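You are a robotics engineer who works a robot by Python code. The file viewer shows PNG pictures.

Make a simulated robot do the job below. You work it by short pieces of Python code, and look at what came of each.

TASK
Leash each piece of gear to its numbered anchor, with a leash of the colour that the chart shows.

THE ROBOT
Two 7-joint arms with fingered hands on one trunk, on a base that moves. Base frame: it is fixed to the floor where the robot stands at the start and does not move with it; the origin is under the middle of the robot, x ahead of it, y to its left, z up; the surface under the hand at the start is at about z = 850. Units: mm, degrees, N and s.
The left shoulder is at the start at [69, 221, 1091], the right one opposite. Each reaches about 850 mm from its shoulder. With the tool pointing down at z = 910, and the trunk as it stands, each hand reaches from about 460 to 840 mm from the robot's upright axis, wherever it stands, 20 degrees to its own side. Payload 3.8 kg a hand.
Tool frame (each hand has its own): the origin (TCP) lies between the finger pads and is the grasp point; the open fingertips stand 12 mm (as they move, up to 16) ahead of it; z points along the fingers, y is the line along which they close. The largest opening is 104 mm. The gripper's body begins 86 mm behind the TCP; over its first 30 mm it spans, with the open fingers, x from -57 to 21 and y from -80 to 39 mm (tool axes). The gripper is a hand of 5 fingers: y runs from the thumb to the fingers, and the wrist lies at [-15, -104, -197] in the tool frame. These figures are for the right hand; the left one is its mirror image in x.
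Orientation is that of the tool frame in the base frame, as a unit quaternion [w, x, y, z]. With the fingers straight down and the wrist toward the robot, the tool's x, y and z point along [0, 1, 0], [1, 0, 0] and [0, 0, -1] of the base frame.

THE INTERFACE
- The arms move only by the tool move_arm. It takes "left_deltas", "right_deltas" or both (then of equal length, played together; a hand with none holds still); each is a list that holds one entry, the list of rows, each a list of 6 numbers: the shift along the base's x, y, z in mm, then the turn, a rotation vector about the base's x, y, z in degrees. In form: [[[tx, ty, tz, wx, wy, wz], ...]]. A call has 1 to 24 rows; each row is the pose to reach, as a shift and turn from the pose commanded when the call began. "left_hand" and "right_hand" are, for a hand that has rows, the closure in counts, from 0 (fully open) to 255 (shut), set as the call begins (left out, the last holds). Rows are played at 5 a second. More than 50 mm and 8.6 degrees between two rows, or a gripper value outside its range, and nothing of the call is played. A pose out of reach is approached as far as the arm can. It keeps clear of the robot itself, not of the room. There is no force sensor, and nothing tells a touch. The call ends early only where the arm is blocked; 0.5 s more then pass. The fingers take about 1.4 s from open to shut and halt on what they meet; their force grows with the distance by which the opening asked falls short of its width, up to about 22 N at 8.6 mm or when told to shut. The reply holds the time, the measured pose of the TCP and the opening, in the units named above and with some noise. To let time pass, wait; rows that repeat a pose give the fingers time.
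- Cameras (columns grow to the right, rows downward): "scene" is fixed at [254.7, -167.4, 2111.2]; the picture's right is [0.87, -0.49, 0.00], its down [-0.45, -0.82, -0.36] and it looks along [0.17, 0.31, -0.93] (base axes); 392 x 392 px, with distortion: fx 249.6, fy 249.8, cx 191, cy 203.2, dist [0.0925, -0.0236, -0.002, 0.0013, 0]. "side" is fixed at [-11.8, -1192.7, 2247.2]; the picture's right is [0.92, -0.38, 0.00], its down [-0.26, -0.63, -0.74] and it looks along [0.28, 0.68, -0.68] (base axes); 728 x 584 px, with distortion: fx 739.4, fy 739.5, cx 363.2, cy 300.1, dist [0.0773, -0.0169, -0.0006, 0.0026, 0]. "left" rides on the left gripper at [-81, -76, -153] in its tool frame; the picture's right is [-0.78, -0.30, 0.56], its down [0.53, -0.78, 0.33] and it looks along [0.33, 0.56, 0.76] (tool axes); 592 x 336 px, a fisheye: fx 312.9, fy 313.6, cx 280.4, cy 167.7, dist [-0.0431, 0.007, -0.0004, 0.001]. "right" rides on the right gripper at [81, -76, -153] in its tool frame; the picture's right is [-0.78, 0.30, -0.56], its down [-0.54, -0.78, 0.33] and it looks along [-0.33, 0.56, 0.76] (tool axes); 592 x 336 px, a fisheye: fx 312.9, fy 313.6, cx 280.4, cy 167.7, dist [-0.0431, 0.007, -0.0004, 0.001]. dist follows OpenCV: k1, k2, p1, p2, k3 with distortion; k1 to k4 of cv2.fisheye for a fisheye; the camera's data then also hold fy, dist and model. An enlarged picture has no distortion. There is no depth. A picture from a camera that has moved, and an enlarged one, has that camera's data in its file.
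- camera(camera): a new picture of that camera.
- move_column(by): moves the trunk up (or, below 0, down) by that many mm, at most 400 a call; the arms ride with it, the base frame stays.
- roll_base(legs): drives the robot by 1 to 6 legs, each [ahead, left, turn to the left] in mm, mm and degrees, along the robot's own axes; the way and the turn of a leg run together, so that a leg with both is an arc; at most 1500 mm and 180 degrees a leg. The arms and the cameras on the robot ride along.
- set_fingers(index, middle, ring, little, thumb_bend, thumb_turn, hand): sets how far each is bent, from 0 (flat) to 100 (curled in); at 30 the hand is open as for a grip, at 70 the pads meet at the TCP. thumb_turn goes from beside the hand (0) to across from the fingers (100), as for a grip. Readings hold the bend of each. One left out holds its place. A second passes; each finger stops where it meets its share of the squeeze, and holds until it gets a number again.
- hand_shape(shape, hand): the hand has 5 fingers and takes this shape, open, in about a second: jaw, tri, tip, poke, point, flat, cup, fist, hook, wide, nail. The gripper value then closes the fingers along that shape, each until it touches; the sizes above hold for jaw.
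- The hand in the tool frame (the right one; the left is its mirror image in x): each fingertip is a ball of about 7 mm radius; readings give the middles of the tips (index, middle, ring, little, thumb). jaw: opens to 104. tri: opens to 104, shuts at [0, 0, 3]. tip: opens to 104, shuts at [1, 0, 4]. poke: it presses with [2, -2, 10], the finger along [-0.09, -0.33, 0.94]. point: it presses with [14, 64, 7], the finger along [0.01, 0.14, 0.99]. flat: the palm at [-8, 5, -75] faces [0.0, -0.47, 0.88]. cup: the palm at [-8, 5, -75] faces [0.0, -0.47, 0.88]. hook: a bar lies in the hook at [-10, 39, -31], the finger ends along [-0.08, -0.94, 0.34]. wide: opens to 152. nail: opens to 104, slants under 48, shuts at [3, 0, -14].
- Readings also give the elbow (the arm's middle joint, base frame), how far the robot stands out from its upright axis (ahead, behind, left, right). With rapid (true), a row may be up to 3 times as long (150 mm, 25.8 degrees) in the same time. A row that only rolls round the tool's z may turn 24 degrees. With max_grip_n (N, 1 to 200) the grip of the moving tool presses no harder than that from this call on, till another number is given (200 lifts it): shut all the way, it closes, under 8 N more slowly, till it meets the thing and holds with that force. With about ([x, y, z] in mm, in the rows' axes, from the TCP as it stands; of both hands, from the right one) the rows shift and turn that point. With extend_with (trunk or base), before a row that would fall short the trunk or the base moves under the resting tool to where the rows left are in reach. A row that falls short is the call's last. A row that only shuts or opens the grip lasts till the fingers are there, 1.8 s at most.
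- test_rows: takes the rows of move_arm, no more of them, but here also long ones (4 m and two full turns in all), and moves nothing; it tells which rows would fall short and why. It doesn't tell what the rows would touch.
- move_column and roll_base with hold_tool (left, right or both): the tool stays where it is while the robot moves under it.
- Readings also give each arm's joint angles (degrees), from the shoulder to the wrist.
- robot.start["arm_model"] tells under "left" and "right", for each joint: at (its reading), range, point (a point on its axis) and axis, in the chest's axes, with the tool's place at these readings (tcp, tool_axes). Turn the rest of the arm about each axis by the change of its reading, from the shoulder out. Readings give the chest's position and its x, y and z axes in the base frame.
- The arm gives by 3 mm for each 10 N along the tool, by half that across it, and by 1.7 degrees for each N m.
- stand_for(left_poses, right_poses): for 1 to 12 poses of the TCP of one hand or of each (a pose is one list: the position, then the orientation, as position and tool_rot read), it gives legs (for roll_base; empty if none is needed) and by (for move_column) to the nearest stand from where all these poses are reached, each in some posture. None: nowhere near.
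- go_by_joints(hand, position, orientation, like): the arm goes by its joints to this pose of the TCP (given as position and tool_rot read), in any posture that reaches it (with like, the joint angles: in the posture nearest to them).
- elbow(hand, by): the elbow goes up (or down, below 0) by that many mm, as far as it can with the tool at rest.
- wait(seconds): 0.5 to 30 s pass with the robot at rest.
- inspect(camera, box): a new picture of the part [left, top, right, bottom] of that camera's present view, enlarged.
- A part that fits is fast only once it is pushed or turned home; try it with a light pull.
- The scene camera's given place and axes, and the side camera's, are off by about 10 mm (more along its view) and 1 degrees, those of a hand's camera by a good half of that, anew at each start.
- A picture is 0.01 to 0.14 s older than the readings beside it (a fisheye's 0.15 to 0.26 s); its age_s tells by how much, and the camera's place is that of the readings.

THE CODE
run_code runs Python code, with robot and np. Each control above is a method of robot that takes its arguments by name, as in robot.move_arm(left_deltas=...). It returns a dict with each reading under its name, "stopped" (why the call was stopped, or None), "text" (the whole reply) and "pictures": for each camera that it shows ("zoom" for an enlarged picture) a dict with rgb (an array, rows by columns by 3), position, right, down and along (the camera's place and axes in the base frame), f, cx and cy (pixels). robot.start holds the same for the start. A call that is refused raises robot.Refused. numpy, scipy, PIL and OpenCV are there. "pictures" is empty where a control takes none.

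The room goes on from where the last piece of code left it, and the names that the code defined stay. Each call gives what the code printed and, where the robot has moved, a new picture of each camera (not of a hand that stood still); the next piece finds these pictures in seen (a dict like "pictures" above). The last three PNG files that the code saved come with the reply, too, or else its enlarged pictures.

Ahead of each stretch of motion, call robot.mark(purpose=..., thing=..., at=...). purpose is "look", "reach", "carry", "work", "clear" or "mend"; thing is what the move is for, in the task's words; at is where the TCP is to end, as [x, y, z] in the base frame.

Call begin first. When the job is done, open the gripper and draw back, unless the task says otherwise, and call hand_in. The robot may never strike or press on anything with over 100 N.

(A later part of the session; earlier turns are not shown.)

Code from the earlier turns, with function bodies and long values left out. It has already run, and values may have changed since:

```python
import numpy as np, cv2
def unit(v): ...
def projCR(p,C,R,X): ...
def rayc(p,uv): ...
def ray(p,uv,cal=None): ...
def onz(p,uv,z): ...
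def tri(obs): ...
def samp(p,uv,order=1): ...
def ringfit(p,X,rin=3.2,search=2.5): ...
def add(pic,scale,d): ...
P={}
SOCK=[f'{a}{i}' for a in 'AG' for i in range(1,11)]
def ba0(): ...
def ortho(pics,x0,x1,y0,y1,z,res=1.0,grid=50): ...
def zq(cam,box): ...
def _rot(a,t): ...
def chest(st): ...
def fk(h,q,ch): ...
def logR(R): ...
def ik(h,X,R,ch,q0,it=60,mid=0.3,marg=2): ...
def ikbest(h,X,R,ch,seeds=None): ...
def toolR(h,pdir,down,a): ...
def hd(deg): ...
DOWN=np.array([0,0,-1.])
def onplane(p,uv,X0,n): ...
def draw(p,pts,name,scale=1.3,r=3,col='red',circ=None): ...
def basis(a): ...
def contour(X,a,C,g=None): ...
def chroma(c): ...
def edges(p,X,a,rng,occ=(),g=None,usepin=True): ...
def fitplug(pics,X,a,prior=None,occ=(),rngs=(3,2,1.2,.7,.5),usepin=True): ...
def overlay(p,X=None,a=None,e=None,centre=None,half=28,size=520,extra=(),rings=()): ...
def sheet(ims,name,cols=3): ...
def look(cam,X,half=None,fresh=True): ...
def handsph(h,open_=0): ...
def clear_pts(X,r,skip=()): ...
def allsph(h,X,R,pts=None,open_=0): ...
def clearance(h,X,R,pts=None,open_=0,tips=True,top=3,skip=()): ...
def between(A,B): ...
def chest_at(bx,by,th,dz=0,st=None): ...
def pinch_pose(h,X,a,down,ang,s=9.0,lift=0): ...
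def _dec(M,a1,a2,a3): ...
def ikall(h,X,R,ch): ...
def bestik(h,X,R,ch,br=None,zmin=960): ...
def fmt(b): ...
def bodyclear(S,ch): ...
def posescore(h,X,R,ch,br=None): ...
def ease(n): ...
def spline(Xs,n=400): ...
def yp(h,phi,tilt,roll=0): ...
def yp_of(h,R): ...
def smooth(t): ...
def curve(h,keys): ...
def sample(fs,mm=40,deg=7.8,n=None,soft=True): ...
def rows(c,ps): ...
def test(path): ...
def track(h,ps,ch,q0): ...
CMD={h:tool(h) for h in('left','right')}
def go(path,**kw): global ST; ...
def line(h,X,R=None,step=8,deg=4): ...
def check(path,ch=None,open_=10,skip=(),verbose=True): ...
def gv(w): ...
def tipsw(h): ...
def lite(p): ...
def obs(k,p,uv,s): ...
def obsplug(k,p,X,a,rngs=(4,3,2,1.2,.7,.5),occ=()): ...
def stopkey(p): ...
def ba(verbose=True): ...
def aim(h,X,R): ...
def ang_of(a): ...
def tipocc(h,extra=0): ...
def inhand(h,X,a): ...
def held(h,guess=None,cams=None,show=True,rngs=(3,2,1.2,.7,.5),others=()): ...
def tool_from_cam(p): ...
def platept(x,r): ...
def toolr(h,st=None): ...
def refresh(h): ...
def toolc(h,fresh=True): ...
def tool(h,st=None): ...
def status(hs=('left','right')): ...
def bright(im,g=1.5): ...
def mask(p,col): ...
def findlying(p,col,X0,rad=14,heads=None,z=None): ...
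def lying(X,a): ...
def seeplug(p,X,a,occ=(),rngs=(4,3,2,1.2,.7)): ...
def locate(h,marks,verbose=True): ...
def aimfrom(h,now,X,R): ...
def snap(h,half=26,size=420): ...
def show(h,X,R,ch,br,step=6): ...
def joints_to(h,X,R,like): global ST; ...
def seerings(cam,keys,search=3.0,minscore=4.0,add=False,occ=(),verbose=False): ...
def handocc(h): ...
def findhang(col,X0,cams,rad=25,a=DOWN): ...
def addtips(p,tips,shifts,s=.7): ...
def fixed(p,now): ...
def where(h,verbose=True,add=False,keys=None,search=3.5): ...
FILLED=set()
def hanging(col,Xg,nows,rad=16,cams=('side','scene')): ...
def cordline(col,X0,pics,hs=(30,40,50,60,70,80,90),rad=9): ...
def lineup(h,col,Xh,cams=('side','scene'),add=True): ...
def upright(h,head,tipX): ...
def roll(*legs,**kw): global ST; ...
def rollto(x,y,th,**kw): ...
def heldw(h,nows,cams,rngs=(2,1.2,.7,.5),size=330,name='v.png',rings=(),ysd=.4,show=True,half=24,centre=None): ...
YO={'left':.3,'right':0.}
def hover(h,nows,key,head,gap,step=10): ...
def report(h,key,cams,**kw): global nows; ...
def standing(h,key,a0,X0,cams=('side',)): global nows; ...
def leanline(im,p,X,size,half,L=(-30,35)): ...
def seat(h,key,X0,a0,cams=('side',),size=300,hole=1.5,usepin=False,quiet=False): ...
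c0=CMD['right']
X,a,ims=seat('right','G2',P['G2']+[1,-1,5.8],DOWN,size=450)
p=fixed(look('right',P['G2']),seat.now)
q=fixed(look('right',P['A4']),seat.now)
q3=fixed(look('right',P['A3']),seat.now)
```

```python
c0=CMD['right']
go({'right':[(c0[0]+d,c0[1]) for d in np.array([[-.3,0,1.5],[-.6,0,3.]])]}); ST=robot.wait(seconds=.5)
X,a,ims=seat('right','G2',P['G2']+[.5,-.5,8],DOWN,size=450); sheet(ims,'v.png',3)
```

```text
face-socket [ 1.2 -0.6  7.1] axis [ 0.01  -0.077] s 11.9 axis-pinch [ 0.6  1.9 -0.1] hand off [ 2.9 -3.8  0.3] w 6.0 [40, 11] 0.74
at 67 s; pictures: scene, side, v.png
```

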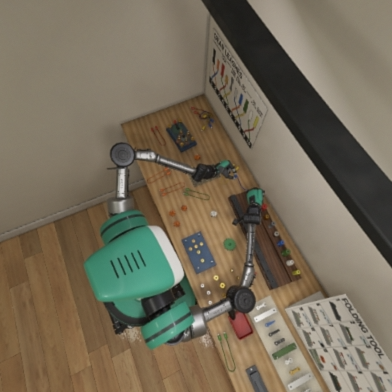

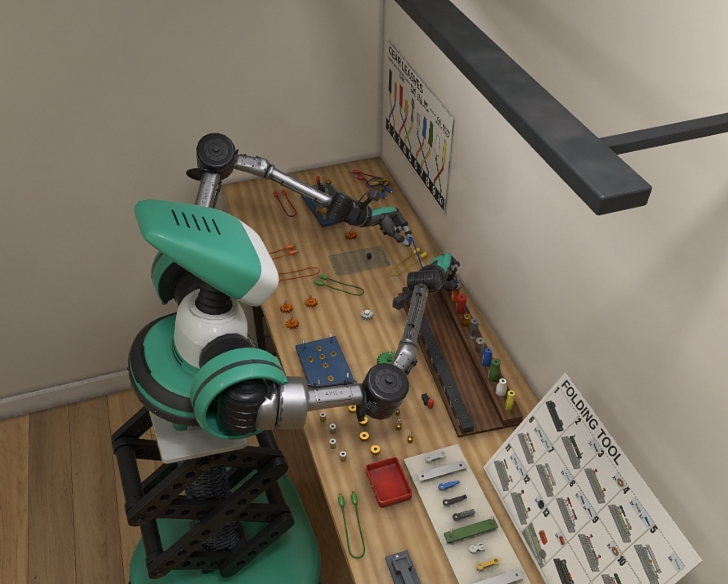

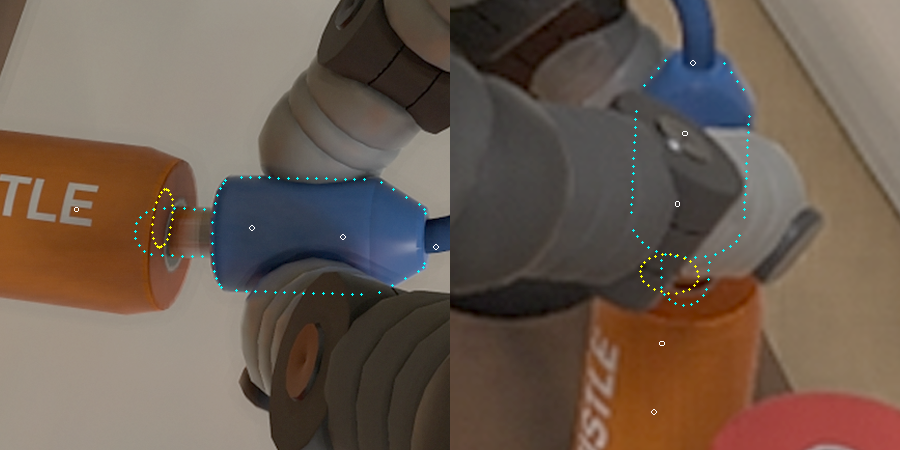

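```python
c0=CMD['right']
go({'right':[(c0[0]+d,c0[1]) for d in np.array([[-.2,.2,-1.2],[-.4,.4,-2.4]])]})
robot.mark(purpose='clear',thing='whistle',at=[730,10,1000])
go({'right':[CMD['right']]},right_hand=gv(20),max_grip_n=6)
c0=CMD['right']; Rr=yp('right',185,-56)
nows={'left':where('left')}
X,a=heldw('left',nows,['left','side','scene'],rngs=(4,3,2,1.2,.7,.5),ysd=2,name='v0.png')
Xl,Rl=upright('left',-68,P['A1']+[0,0,22]); print(clearance('left',Xl-[0,0,32],Rl,open_=6,tips=False))
fr=curve('right',[(0,*c0,176),(.25,c0[0]+[-22,0,14],c0[1]),(.55,c0[0]+[-60,-25,50],c0[1]),(1,[690,-40,1010],Rr)])
Xc,Rc=aimfrom('left',nows['left'],Xl,Rl)
fl=curve('left',[(0,*CMD['left'],-48),(.3,CMD['left'][0]+[-2,-3,-5],CMD['left'][1]),(.7,Xc+[0,20,35],Rc),(1,Xc,Rc)])
path=sample({'left':fl,'right':fr},mm=18); check(path,open_=8)
```

```text
left located: off command [ 2.9 -0.1 -0.5] [-0.09  0.15 -0.28] | camera place moved by [ 0.36  0.39  0.17  0.02 -0.05  0.04] | marks 1 [0.04]
left plug: face [ 4.92  1.14 12.43] s 10.1 axis at [-2.5  1.3  5.6] angle -47.6 skew -0.9 | n [22, 35, 35] rms 0.55 sd [0.13 0.1  0.11] bias [-0.13 -0.18 -0.27]
[(10.5, 'bar', 'ringDIP'), (26.8, 'board', 'litDIP'), (27.6, 'table', 'litPIP')]
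left 13 rows; cost 103 margin 23 at 0 end q [-43, 124, 40, 113, 35, -22, 137] clear ((40.0, 'bar', 'ringDIP'), 12) body 242
right 13 rows; cost 66 margin 35 at 12 end q [89, 47, -68, 109, 69, -43, -50] clear ((17.0, 'G3', 'thumbIP'), 0) body 214
between arms ((71.3, 'thumbtip', 'indexPIP'), 4)
robot: every row is in reach
at 69 s; pictures: scene, right, side, v0.png
```

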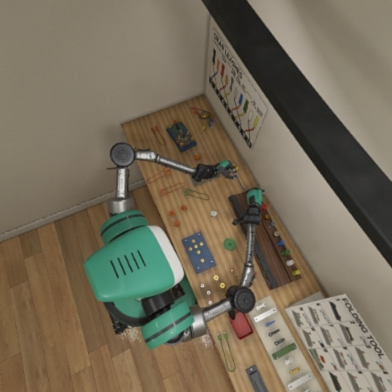

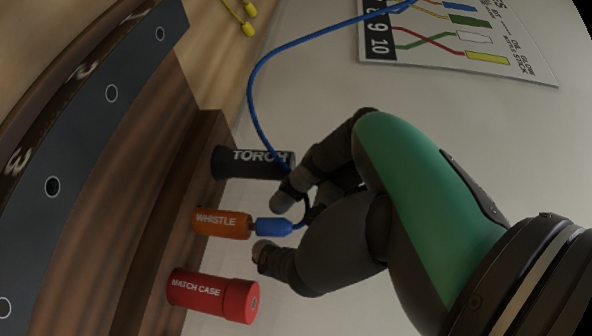

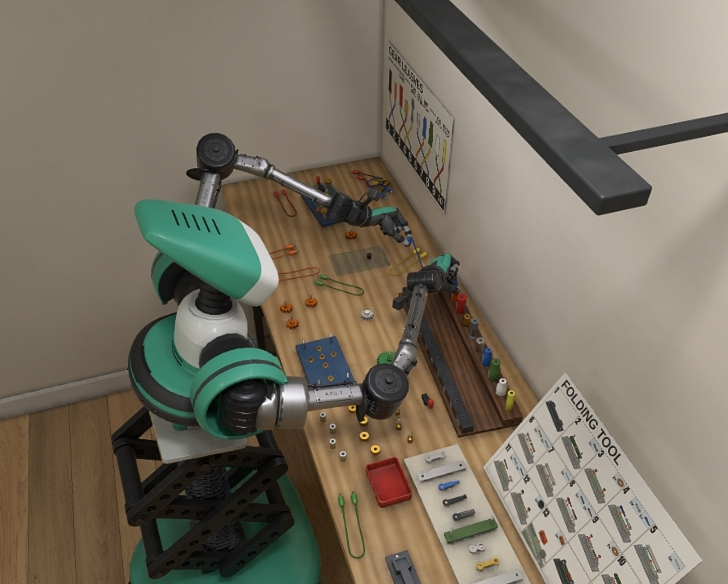

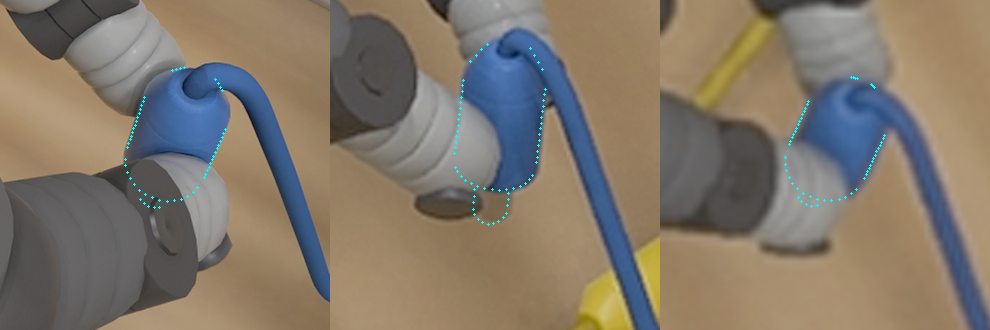

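```python
robot.mark(purpose='carry',thing='blue leash to anchor 1',at=Xl.round().tolist())
go(path); ST=robot.wait(seconds=.5); FILLED.add('G2')
nows={h:where(h,search=5,add=True) for h in('left','right')}; YO['left']=1.3
X,a=heldw('left',nows,['left','side','scene','right'],rings=[P['A1']],half=30); print('tip-socket',(X+10*a-P['A1']).round(2),a.round(3))
```

```text
left located: off command [ 3.  -0.5 -0.3] [ 0.07  0.33 -0.03] | camera place moved by [ 0.89  0.08  1.03  0.08 -0.08  0.15] | marks 14 [0.04 0.03 0.02 0.02 0.05 0.01 0.08 0.05 0.04 0.01 0.05 0.06 0.08 0.06]
right located: off command [ 1.5 -3.8  1.8] [-0.03  0.01 -0.2 ] | camera place moved by [-0.1   0.33 -0.76  0.05  0.03  0.06] | marks 11 [0.1  0.04 0.07 0.   0.   0.03 0.09 0.09 0.05 0.04 0.03]
left plug: face [ 5.29  1.79 12.99] s 10.8 axis at [-2.6  1.3  5.6] angle -46.9 skew 2.6 | n [17, 40, 28, 46] rms 0.64 sd [0.05 0.07 0.05] bias [ 0.01 -0.21 -0.06 -0.15]
tip-socket [ 1.36 -0.1  21.54] [ 0.058  0.013 -0.998]
at 73 s; pictures: scene, right, left, side, v.png
```

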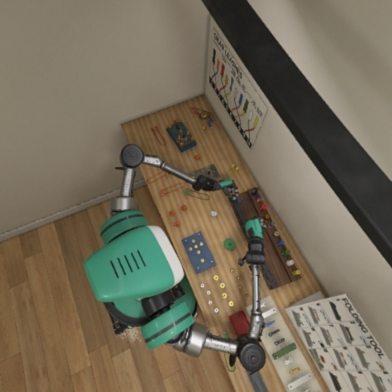

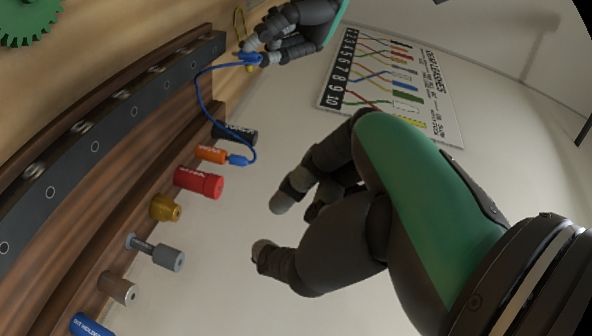

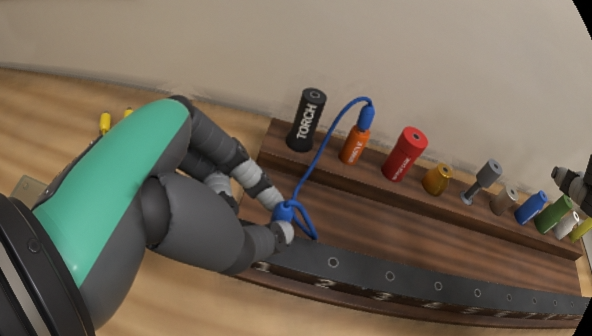

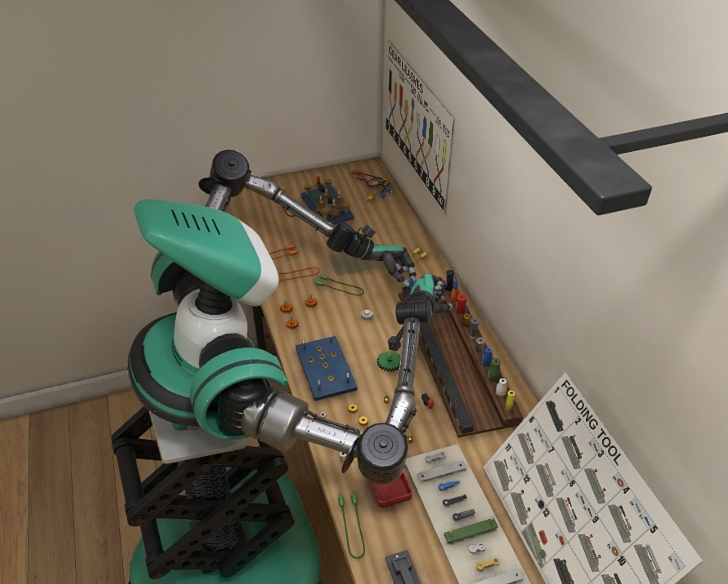

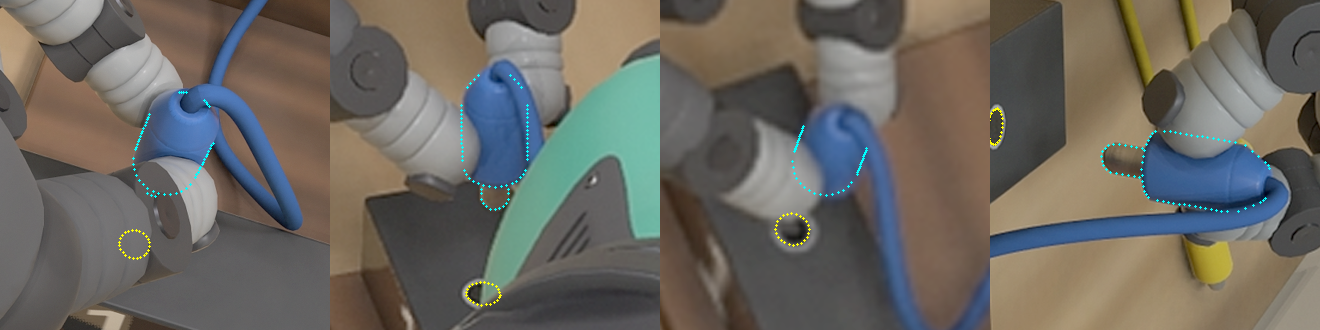

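```python
ba(False)
def hover(h,nows,key,head,gap,step=10):
    Xt,Rt=upright(h,head,P[key]+[0,0,gap]); Xc,Rc=aimfrom(h,nows[h],Xt,Rt); X0=CMD[h][0]; hgt=X0[2]-Xc[2]
    if hgt>12: path=sample({h:curve(h,[(0,*CMD[h],None),(.6,Xc+[0,0,hgt*.35],Rc),(1,Xc,Rc)])},mm=step)
    else: path={h:line(h,Xc,Rc,step=3)}
    path[h]+=[path[h][-1]]*2
    go(path)
nows={h:where(h,verbose=False) for h in('left','right')}
X,a=heldw('left',nows,['left','side','right'],show=False)
hover('left',nows,'A1',-68,2.5)
nows={h:where(h,add=True) for h in('left','right')}
X,a=heldw('left',nows,['left','side','right'],rings=[P['A1']],half=22,size=400); print('tip-socket',(X+10*a-P['A1']).round(2),a.round(3))
```

```text
rms 0.25 worst [('G7', 'side', [0.9, 0.7]), ('G7', 'side', [-0.6, -0.9]), ('G6', 'side', [-0.8, -0.7])] lying z 854.53 A1 [694.94 144.84 878.83] A10 [ 626.54 -282.12  878.85] stops [1.52 0.65 0.97 0.12 0.09 0.1 ]
left plug: face [ 5.15  1.87 13.07] s 10.8 axis at [-2.7  1.4  5.7] angle -46.9 skew 2.7 | n [18, 41, 46] rms 0.71 sd [0.06 0.08 0.05] bias [ 0.01 -0.2  -0.16]
left located: off command [ 1.  -0.5  0.3] [-0.05  0.12 -0.49] | camera place moved by [ 0.78  0.83 -0.26  0.06  0.    0.05] | marks 15 [0.06 0.02 0.01 0.   0.04 0.01 0.05 0.04 0.05 0.08 0.08 0.07 0.13 0.03
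 0.09]
right located: off command [ 1.4 -3.9  1.7] [-0.05  0.01 -0.23] | camera place moved by [-0.14  0.15 -0.78  0.02  0.03  0.03] | marks 11 [0.08 0.04 0.04 0.02 0.03 0.01 0.03 0.08 0.09 0.01 0.08]
left plug: face [ 5.29  1.79 12.99] s 10.8 axis at [-2.6  1.5  5.7] angle -47.2 skew 1.5 | n [25, 29, 51] rms 0.8 sd [0.05 0.06 0.05] bias [ 0.15 -0.14 -0.03]
tip-socket [-2.24  0.3   3.38] [-0.018 -0.005 -1.   ]
at 74 s; pictures: scene, left, side, v.png
```

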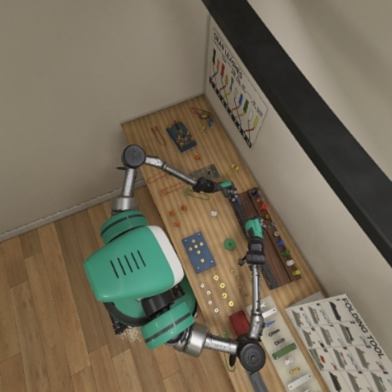

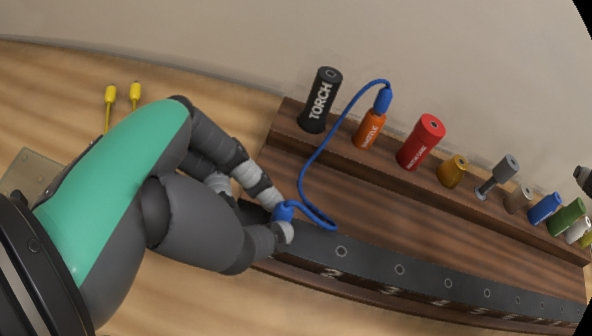

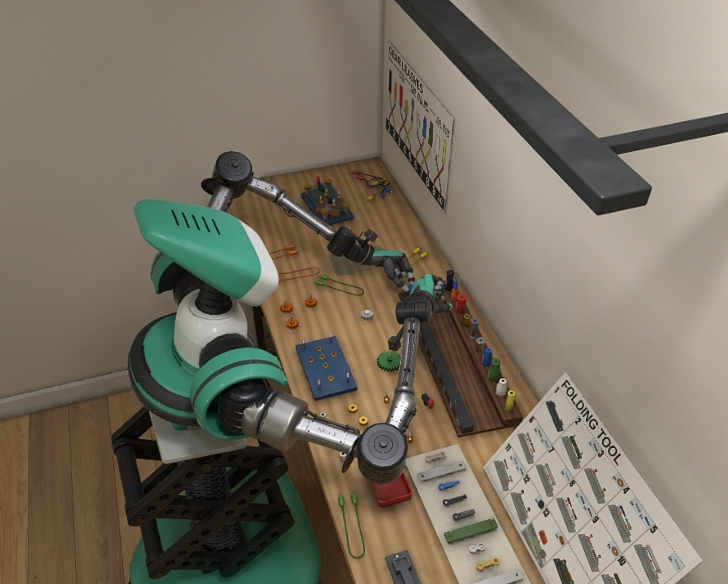

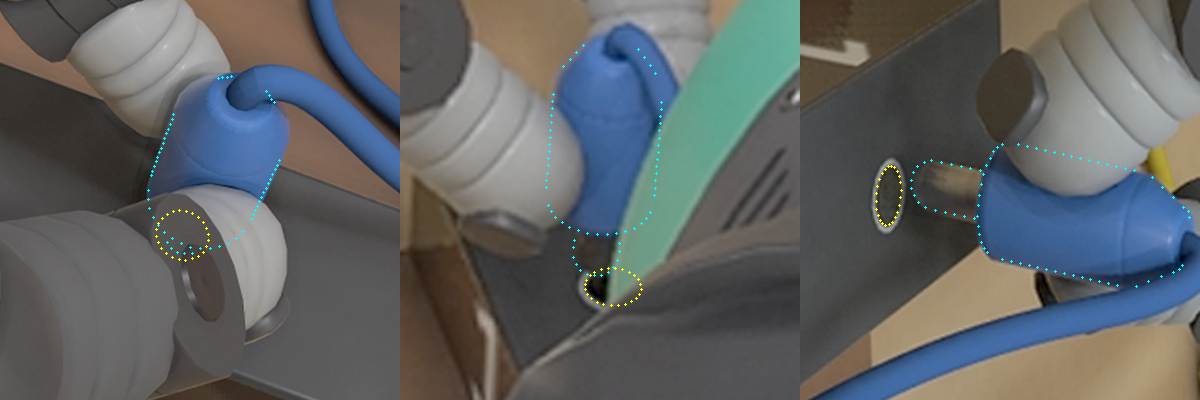

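```python
def still(h,n=2): return [CMD[h]]*n
def nudge(h,d,R=None,step=2,hold=2,**kw):
    ps=line(h,CMD[h][0]+d,R,step=step,deg=2); go({h:ps+[ps[-1]]*hold},**kw)
Xt,Rt=upright('left',-68,P['A1']+[0,0,1.5]); Xc,Rc=aimfrom('left',nows['left'],Xt,Rt)
nudge('left',Xc-CMD['left'][0],Rc)
nows={h:where(h,verbose=(h=='left')) for h in('left','right')}
X,a=heldw('left',nows,['left','side','right'],show=False); e=X+10*a-P['A1']; print('tip-socket',e.round(2),a.round(3))
robot.mark(purpose='work',thing='blue leash into anchor 1',at=(P['A1']+[0,0,12]).round().tolist())
if np.linalg.norm(e[:2])<1:
    nudge('left',np.array([-e[0],-e[1],-e[2]-5.0]))
    nows={h:where(h,verbose=(h=='left')) for h in('left','right')}
X,a=heldw('left',nows,['left','side','right'],rings=[P['A1']],half=22,size=400); print('face-socket',(X-P['A1']).round(2),a.round(3))
```

```text
left located: off command [ 1.7 -0.8  0. ] [ 0.08  0.03 -0.3 ] | camera place moved by [-0.37 -0.33  0.64 -0.02 -0.05  0.06] | marks 15 [0.08 0.01 0.01 0.04 0.03 0.02 0.03 0.08 0.04 0.04 0.09 0.02 0.01 0.08
 0.04]
left plug: face [ 5.24  1.72 13.01] s 10.7 axis at [-2.6  1.6  5.7] angle -47.3 skew 0.9 | n [28, 15, 50] rms 0.72 sd [0.05 0.05 0.04] bias [ 0.17 -0.04 -0.01]
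tip-socket [ 0.62 -0.41  1.27] [-0.008 -0.001 -1.   ]
left located: off command [ 1.9 -0.  -0.1] [ 0.04  0.03 -0.3 ] | camera place moved by [ 0.92  0.42  1.25 -0.02 -0.18  0.07] | marks 13 [0.08 0.01 0.03 0.03 0.13 0.08 0.04 0.04 0.05 0.08 0.06 0.04 0.11]
left plug: face [ 1.67  1.55 11.85] s 7.6 axis at [-4.4  2.   7.3] angle -53.1 skew -3.1 | n [30, 18, 52] rms 0.71 sd [0.05 0.05 0.05] bias [ 0.12 -0.03 -0.03]
face-socket [ 0.79 -0.66  8.32] [-0.112  0.063 -0.992]
at 77 s; pictures: scene, left, side, v.png
```

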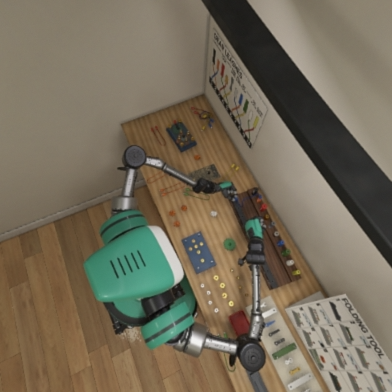

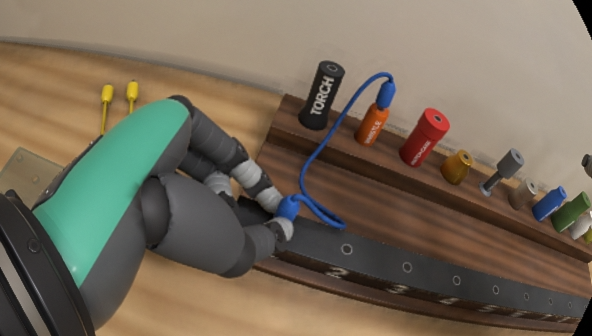

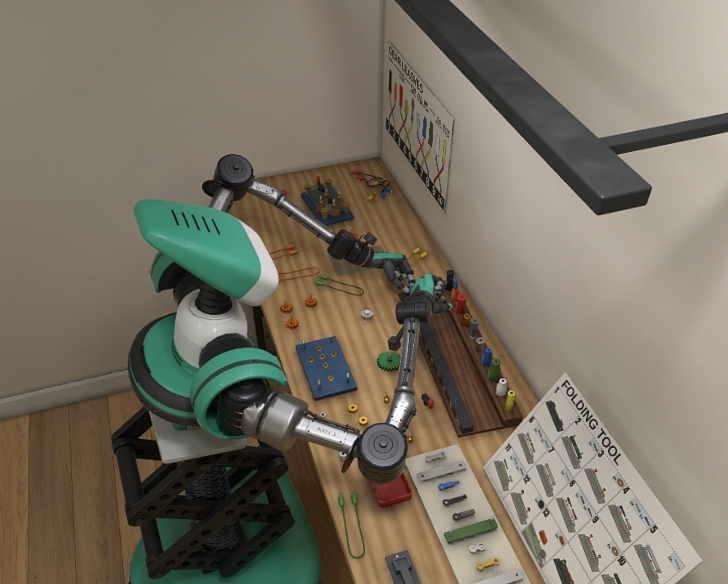

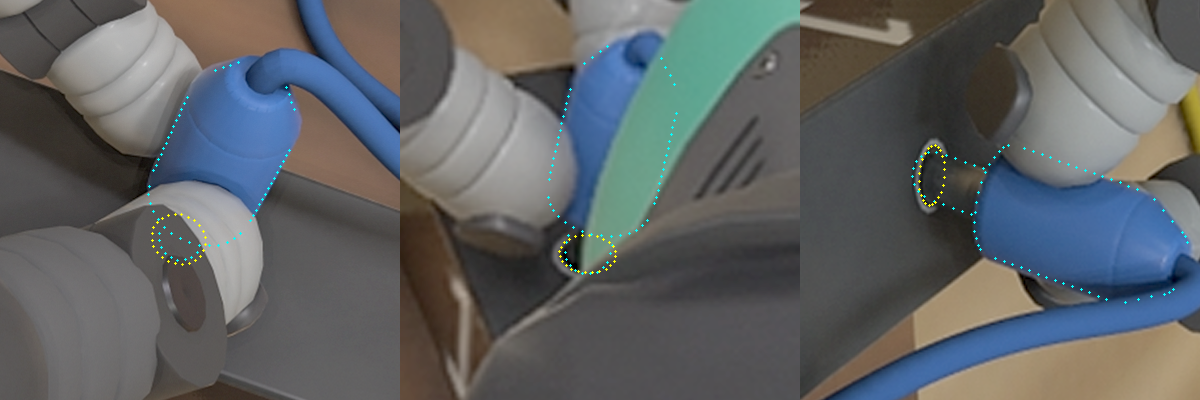

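```python
robot.mark(purpose='mend',thing='blue leash into anchor 1',at=CMD['left'][0].round().tolist())
nudge('left',np.array([-2.0,1.1,0]),step=1.2)
nows={h:where(h,verbose=(h=='left')) for h in('left','right')}
X,a=heldw('left',nows,['left','side','right'],rings=[P['A1']],half=22,size=400,rngs=(3,2,1.2,.7)); print('face-socket',(X-P['A1']).round(2),a.round(3),ST['left_fingertips'][::4])
```

```text
left located: off command [ 2.3 -0.1 -0.4] [ 0.05  0.03 -0.27] | camera place moved by [ 0.76  1.65  0.44  0.09 -0.06  0.07] | marks 13 [0.03 0.02 0.04 0.   0.06 0.08 0.04 0.05 0.06 0.1  0.   0.03 0.06]
left plug: face [ 0.67  2.1  12.39] s 6.9 axis at [-4.5  2.   7.8] angle -48.5 skew 0.6 | n [30, 25, 52] rms 0.81 sd [0.05 0.05 0.05] bias [ 0.13 -0.02 -0.12]
face-socket [ 0.12 -0.35  8.3 ] [-0.021  0.017 -1.   ] [[-0.4, 10.0, 3.7], [0.2, -10.0, 2.0]]
at 77 s; pictures: scene, side, v.png
```

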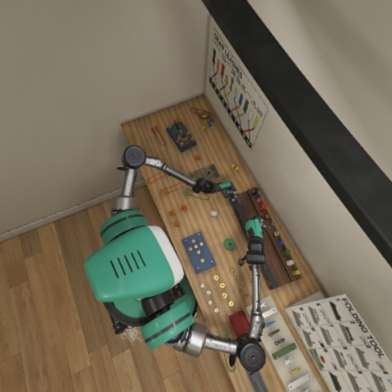

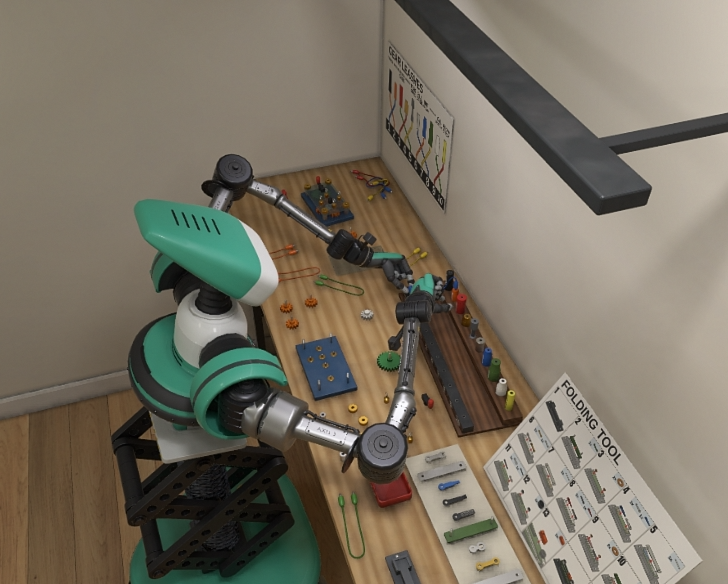

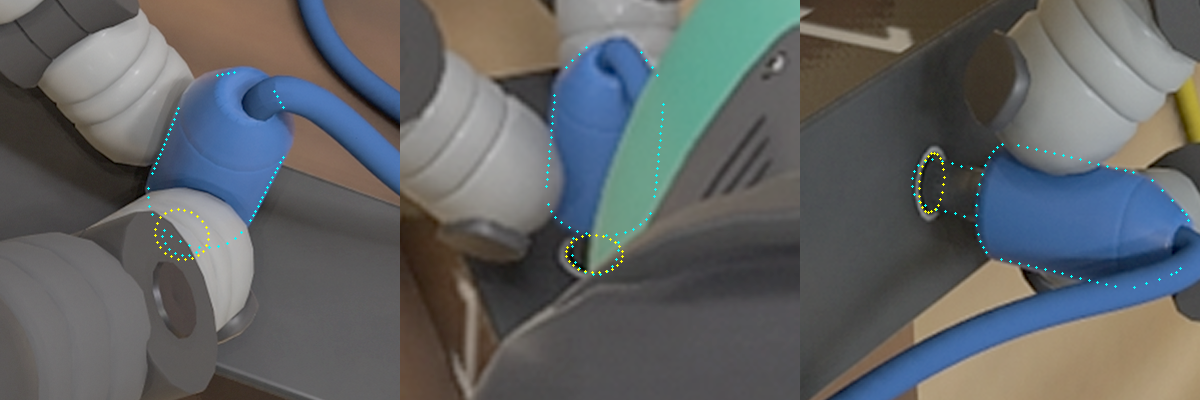

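```python
go({'left':still('left',2)},left_hand=255,max_grip_n=2)
go({'left':still('left',3)},left_hand=gv(17),max_grip_n=2)
nows={h:where(h,verbose=False) for h in('left','right')}
sheet([bright(overlay(fixed(p,nows[p['cam']]) if p['cam'] in nows else p,centre=P['A1']+[0,0,8],half=35,size=400,rings=[P['A1']])) for p in [look(c,P['A1']+[0,0,8]) for c in('left','side','right')]],'v.png',4)
```

```text
at 80 s; pictures: scene, left, side, v.png
```

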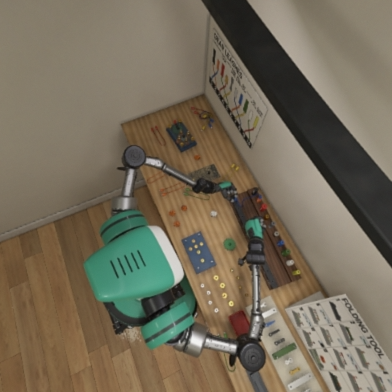

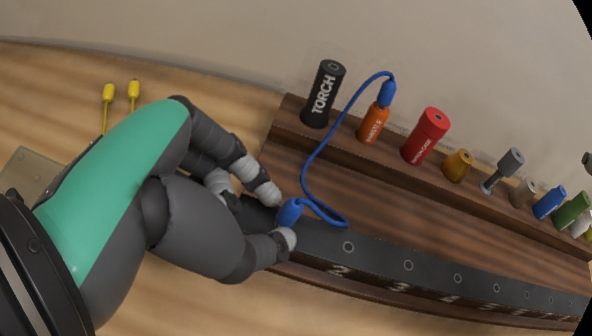

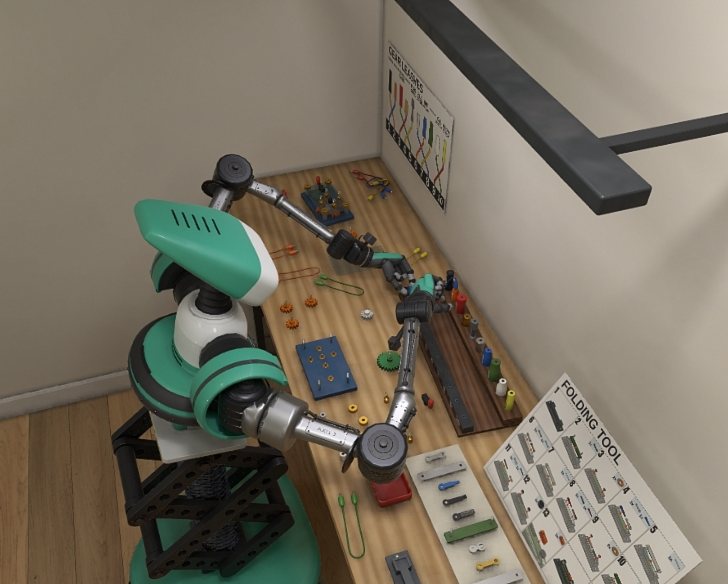

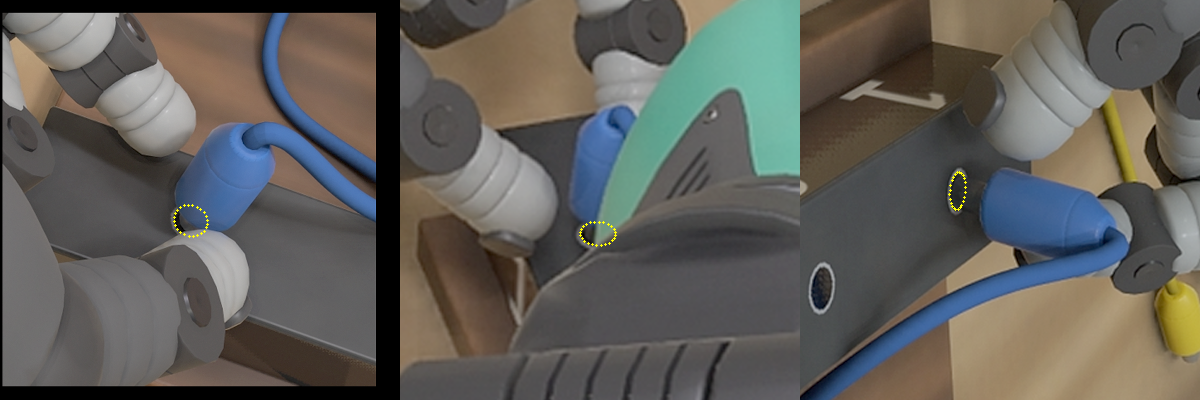

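```python
X,a,ims=seat('left','A1',P['A1']+[1,-1,8.3],unit([-.1,.12,-1]),cams=('side','scene'),hole=.4)
c0=CMD['left']; Rt=yp('left',-85,10)
path=sample({'left':curve('left',[(0,*c0,-68),(.35,c0[0]+[-6,14,22],c0[1]),(1,P['A1']+[-2,4,75],Rt)])},mm=20); check(path,open_=8)
robot.mark(purpose='mend',thing='blue leash into anchor 1',at=(P['A1']+[0,0,24]).round().tolist())
go(path); ST=robot.hand_shape(shape='tri',hand='left'); print(ST['left_fingertips'],ST['left_bend'])
go({'left':line('left',P['A1']+[-2,0,48],step=5)+[(P['A1']+[-2,0,48],Rt)]*2},left_hand=gv(24),max_grip_n=20); print(ST['left_fingertips'],ST['left_bend'],ST['left_grip_width'])
nows={h:where(h,verbose=(h=='left'),add=True) for h in('left','right')}
tw=nows['left'][0]+np.array(ST['left_fingertips'])@nows['left'][1].T
sheet([bright(overlay(fixed(p,nows[p['cam']]) if p['cam'] in nows else p,X,a,centre=P['A1']+[0,0,30],half=45,size=400,rings=[P['A1']],extra=[(t,7) for t in tw])) for p in [look(c,P['A1']+[0,0,30],half=60) for c in('left','side','right')]],'v.png',4)
```

```text
face-socket [ 0.3 -1.4  8.4] axis [0.017 0.108] s 5.9 axis-pinch [ 4.9 -6.8 -0.7] hand off [ 2.2 -0.3 -0.6] w 18.0 [50, 26, 40] 0.56
left 8 rows; cost 10277 margin 21 at 0 end q [83, 44, -58, 100, 55, -81, 56] clear ((25.7, 'bar', 'midDIP'), 0) body 266
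between arms ((84.2, 'cam', 'litMCP'), 7)
robot: every row is in reach
[[-8.0, 58.3, 2.3], [8.3, 54.0, 3.8], [24.7, -6.8, -55.6], [37.3, -8.4, -61.8], [-0.1, -59.5, 2.2]] [31.0, 34.0, 95.0, 96.0, 30.0, 98.0]
[[-8.2, 19.5, 4.3], [9.3, 18.6, 4.6], [24.7, -6.8, -55.6], [35.9, -8.5, -61.8], [-0.2, -19.9, 3.4]] [60.0, 61.0, 95.0, 96.0, 61.0, 100.0] 22.4
left located: off command [ 1.7 -0.6 -0.9] [-0.04  0.28 -0.09] | camera place moved by [ 0.92 -0.86 -0.18  0.03 -0.04 -0.03] | marks 9 [0.06 0.02 0.04 0.08 0.01 0.04 0.03 0.07 0.03]
at 85 s; pictures: scene, left, side, v.png
```

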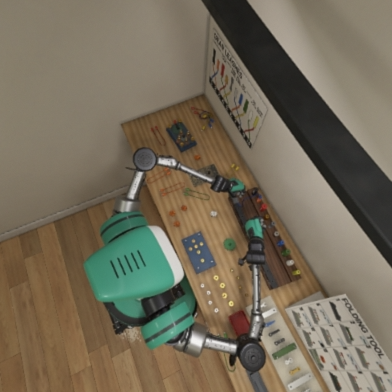

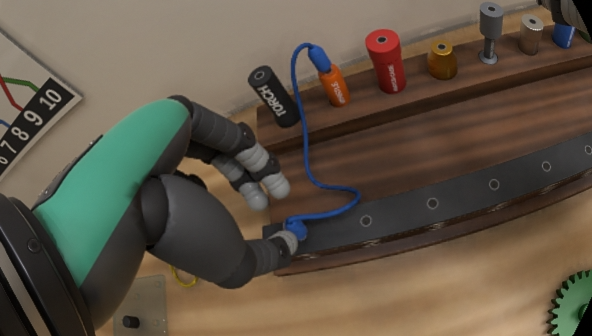

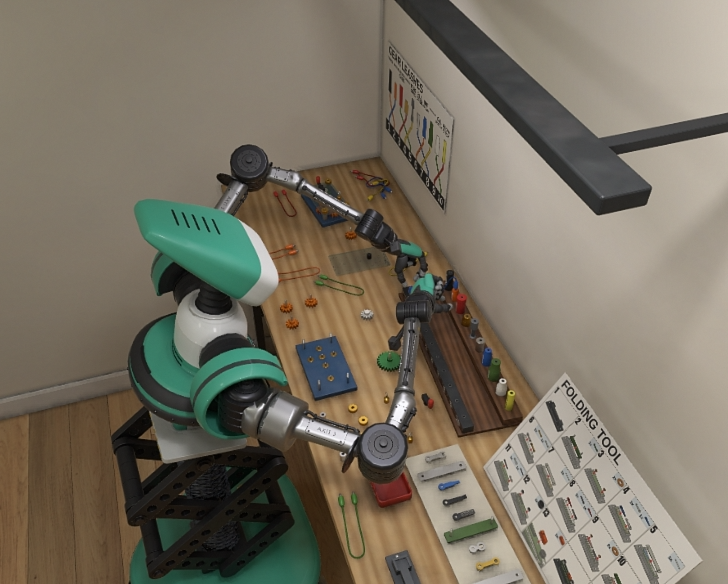

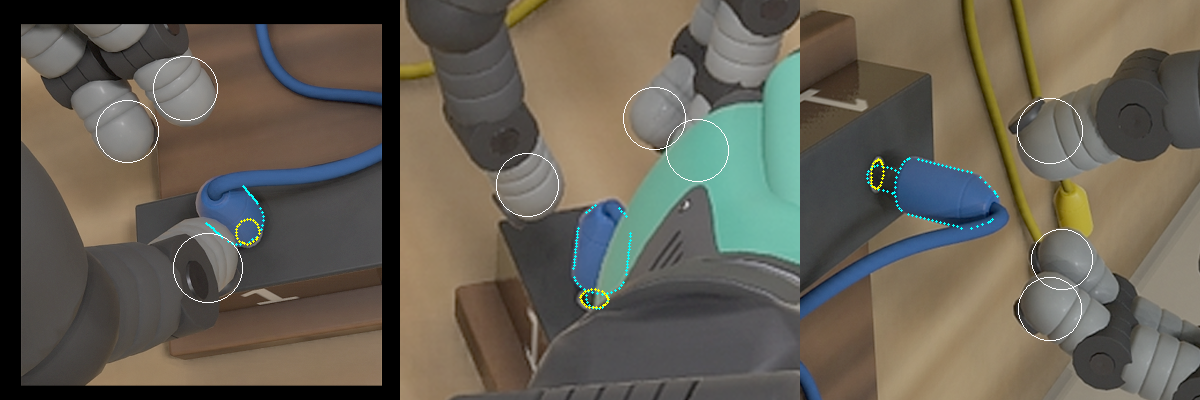

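```python
Rt=yp('left',-62,5); Xt=P['A1']+[0,-.7,20.5]-Rt@[0,2.3,4]
Xc,Rc=aimfrom('left',nows['left'],Xt,Rt)
path=sample({'left':curve('left',[(0,*CMD['left'],-85),(.55,Xc+[0,0,18],Rc),(1,Xc,Rc)])},mm=7); path['left']+=[path['left'][-1]]
go(path)
go({'left':still('left',1)},left_hand=255,max_grip_n=14); ST=robot.wait(seconds=.5); print(ST['left_fingertips'],ST['left_grip_width'])
def seat3(h,key,X0,a0,cams,size=360,hole=.5,half=24):
    o='left' if h=='right' else 'right'
    nw={k:where(k,search=3,keys=[k for k in SOCK if k!=key and k not in FILLED],verbose=False) for k in (h,o) if k==h or k in cams}
    pics=[p for p in (look(c,X0-8*a0) for c in cams) if p is not None]; pics=[fixed(p,nw[p['cam']]) if p['cam'] in nw else p for p in pics]
    tw=nw[h][0]+np.array(ST[h+'_fingertips'])[[0,1,4]]@nw[h][1].T; occ=[(t,7) for t in tw]+[(t+nw[h][1]@[0,sg*7,-10],8) for t,sg in zip(tw,(1,1,-1))]+[(tw[2]+nw[h][1]@[0,-14,-20],9)]
    def prior(x,aa):
        c=x+aa*(P[key][2]-1-x[2])/aa[2]; return list((c-P[key])[:2]/hole)
    X,a,info=fitplug(pics,X0,a0,occ=occ,prior=prior,rngs=(3,2,1.2,.7),usepin=False); x=(X-nw[h][0])@nw[h][1]; aa=a@nw[h][1]; s=(x[2]-4)/aa[2]
    print('face-socket',(X-P[key]).round(1),'axis',a[:2].round(3),'s',round(s,1),'axis in the hand',(x-s*aa).round(1),'hand off',(nw[h][0]-CMD[h][0]).round(1),'w',ST[h+'_grip_width'],info['n'],round(info['rms'],2))
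    seat3.now=nw[h]; ex=[(P[key]+[0,0,z],.25) for z in(-20,-10,10,20,30)]
    return X,a,[bright(overlay(p,X,a,half=half,size=size,rings=[P[key]],centre=P[key]+[0,0,10],extra=ex)) for p in pics]
X,a,ims=seat3('left','A1',P['A1']+[0,-.3,8.4],DOWN,('left','side','right')); sheet(ims,'v.png',4)
```

```text
[[-10.3, 4.8, 5.1], [9.6, 7.5, 3.7], [23.4, -7.5, -60.6], [35.6, -8.2, -68.0], [1.7, -10.5, 2.6]] 0.2
face-socket [ 0.1 -0.2  8.6] axis [-0.069  0.051] s 11.9 axis in the hand [-0.1  2.2  4. ] hand off [ 2.7 -0.7 -0.9] w 0.2 [12, 7, 25] 0.83
at 88 s; pictures: scene, left, side, v.png
```

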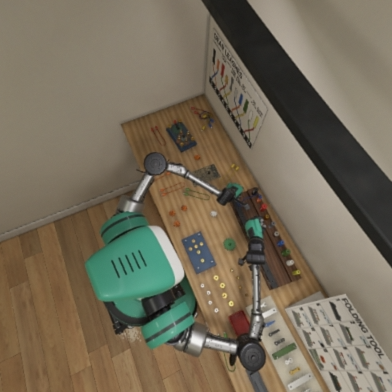

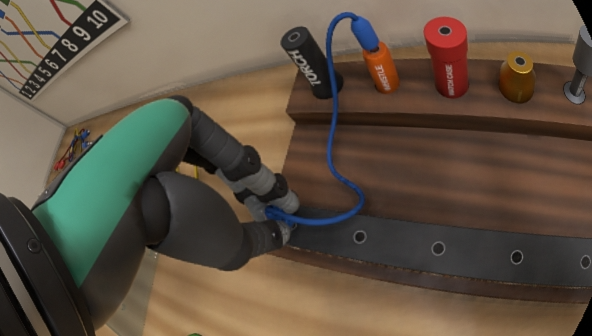

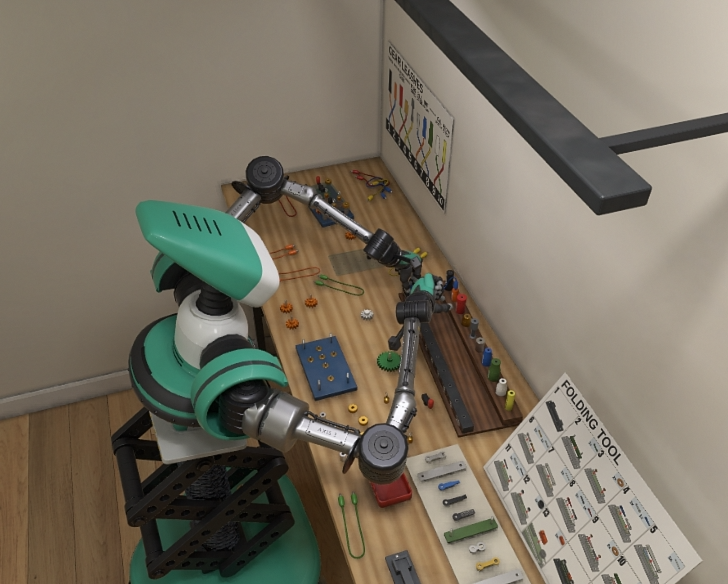

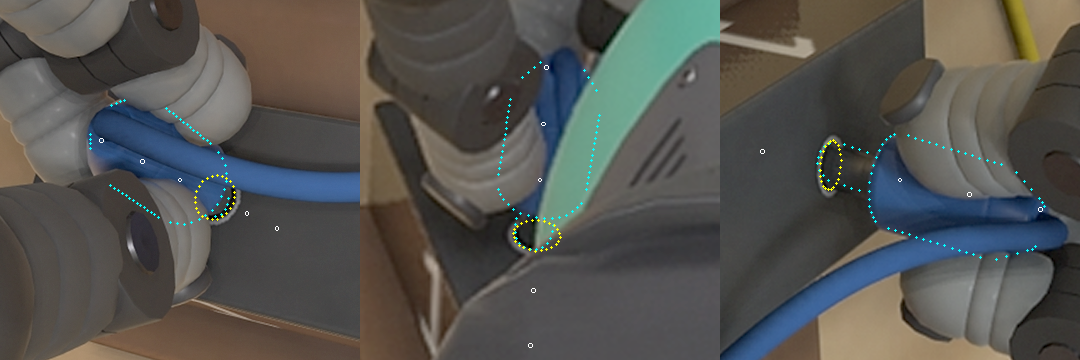

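```python
robot.mark(purpose='work',thing='blue leash into anchor 1',at=(P['A1']+[0,0,15]).round().tolist())
c0=CMD['left']
go({'left':[(c0[0]+d,c0[1]) for d in np.array([[-.9,.5,-.5],[-1,.6,-2.5],[-1,.6,-5],[-1,.6,-5],[-1,.6,-5]])]})
X,a,ims=seat3('left','A1',P['A1']+[0,0,5],DOWN,('left','side','right')); sheet(ims,'v.png',4); print(ST['left_fingertips'])
```

```text
face-socket [-0.1 -0.8  6.3] axis [-0.074  0.064] s 11.4 axis in the hand [-1.1  3.5  4. ] hand off [ 1.9 -1.7  1.1] w 0.2 [11, 4, 23] 0.97
[[-12.4, 4.8, 5.3], [9.3, 2.0, 1.9], [25.3, -4.3, -65.4], [37.2, -5.8, -70.8], [1.0, -8.0, 3.4]]
at 90 s; pictures: scene, left, side, v.png
```

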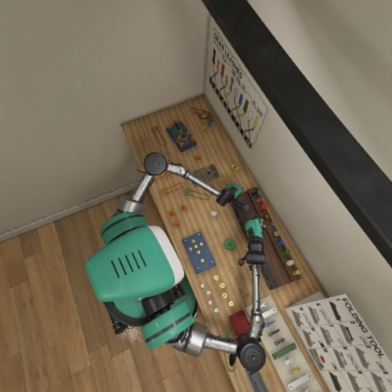

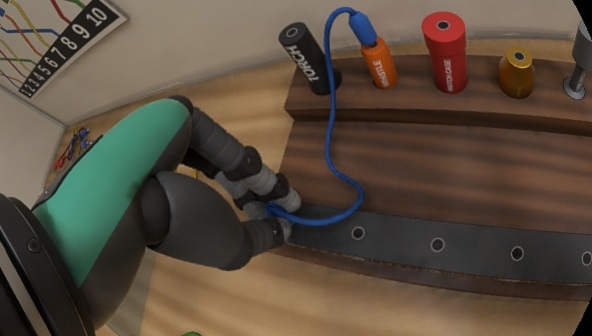

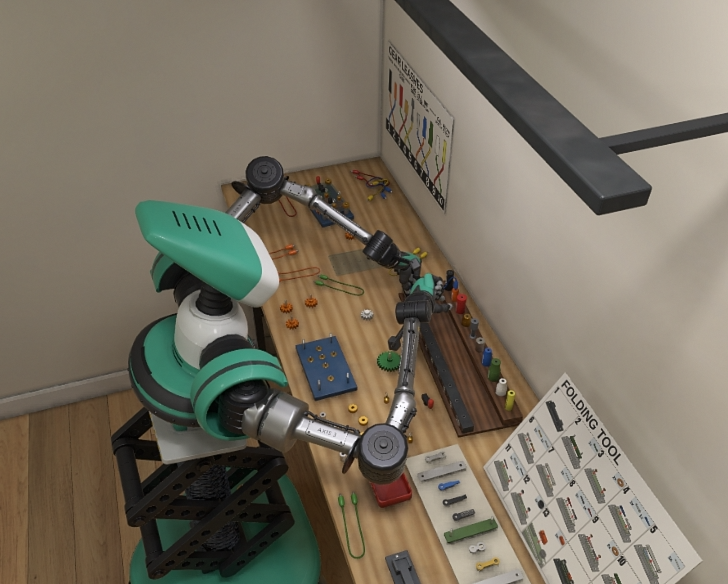

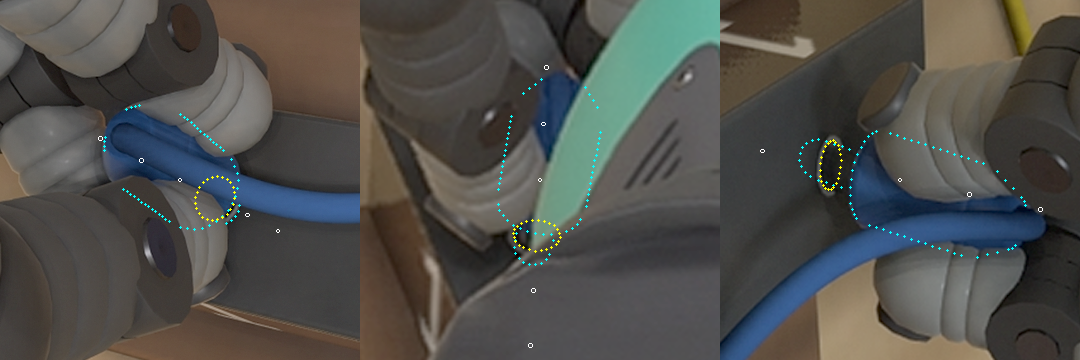

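```python
c0=CMD['left']
go({'left':[(c0[0]+d,c0[1]) for d in np.array([[-.8,.9,.3],[-1.4,1.7,0],[-1.4,1.7,-1.5],[-1.4,1.7,-3],[-1.4,1.7,-3],[-1.4,1.7,-3]])]},left_hand=255,max_grip_n=9)
X,a,ims=seat3('left','A1',P['A1']+[0,0,5],DOWN,('left','side','right')); sheet(ims,'v.png',4); print(ST['left_fingertips'])
```

```text
face-socket [-1.3 -0.1  6. ] axis [0.097 0.131] s 10.5 axis in the hand [-1.2  1.6  4. ] hand off [ 1.8 -2.4  2.9] w 0.2 [6, 7, 20] 0.85
[[-10.2, 4.4, 5.2], [10.1, 2.3, 1.9], [25.3, -4.3, -65.4], [37.2, -5.8, -70.8], [3.2, -9.0, 2.8]]
at 91 s; pictures: scene, side, v.png
```

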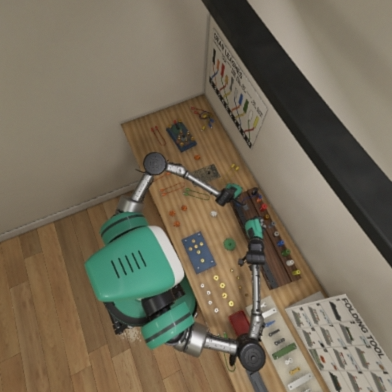

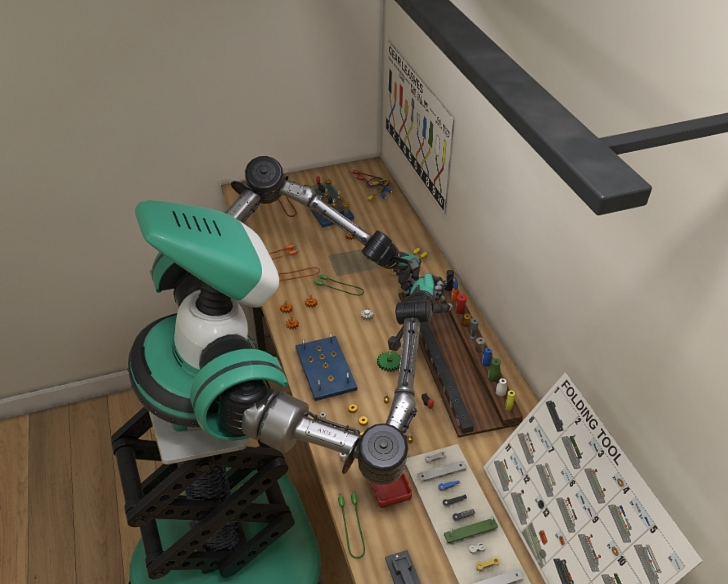

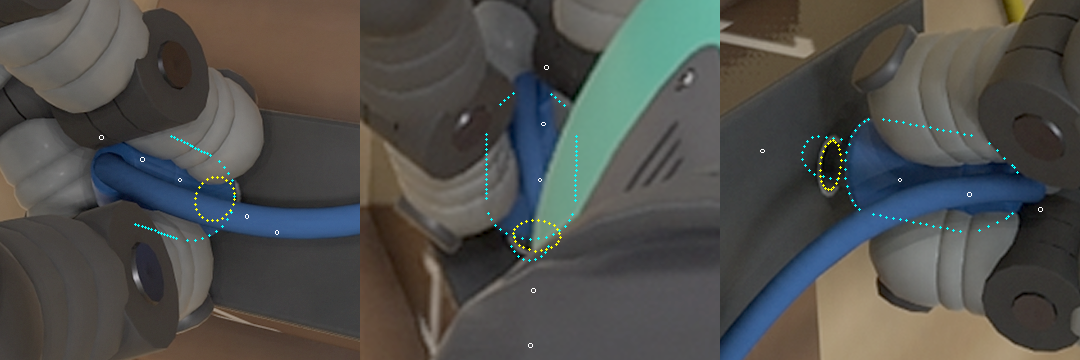

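```python
robot.mark(purpose='mend',thing='blue leash into anchor 1',at=(P['A1']+[0,0,32]).round().tolist())
c0=CMD['left']
go({'left':[(c0[0]+d,c0[1]) for d in np.array([[.6,0,2],[1.2,0,3.6]])]})
go({'left':still('left',2)},left_hand=gv(14),max_grip_n=9)
nudge('left',np.array([0,0,13.]),step=5)
X,a,ims=seat3('left','A1',P['A1']+[0,0,6],DOWN,('left','side','right')); sheet(ims,'v.png',4); print(ST['left_fingertips'])
```

```text
face-socket [0.1 0.9 5.4] axis [ 0.011 -0.074] s 23.2 axis in the hand [1.8 2.5 4. ] hand off [ 3.4 -1.3 -1.3] w 14.3 [32, 16, 40] 0.85
[[-8.0, 14.4, 3.7], [8.9, 14.6, 4.5], [25.1, -7.6, -54.8], [36.4, -8.3, -62.5], [0.0, -14.4, 3.4]]
at 95 s; pictures: scene, left, side, v.png
```

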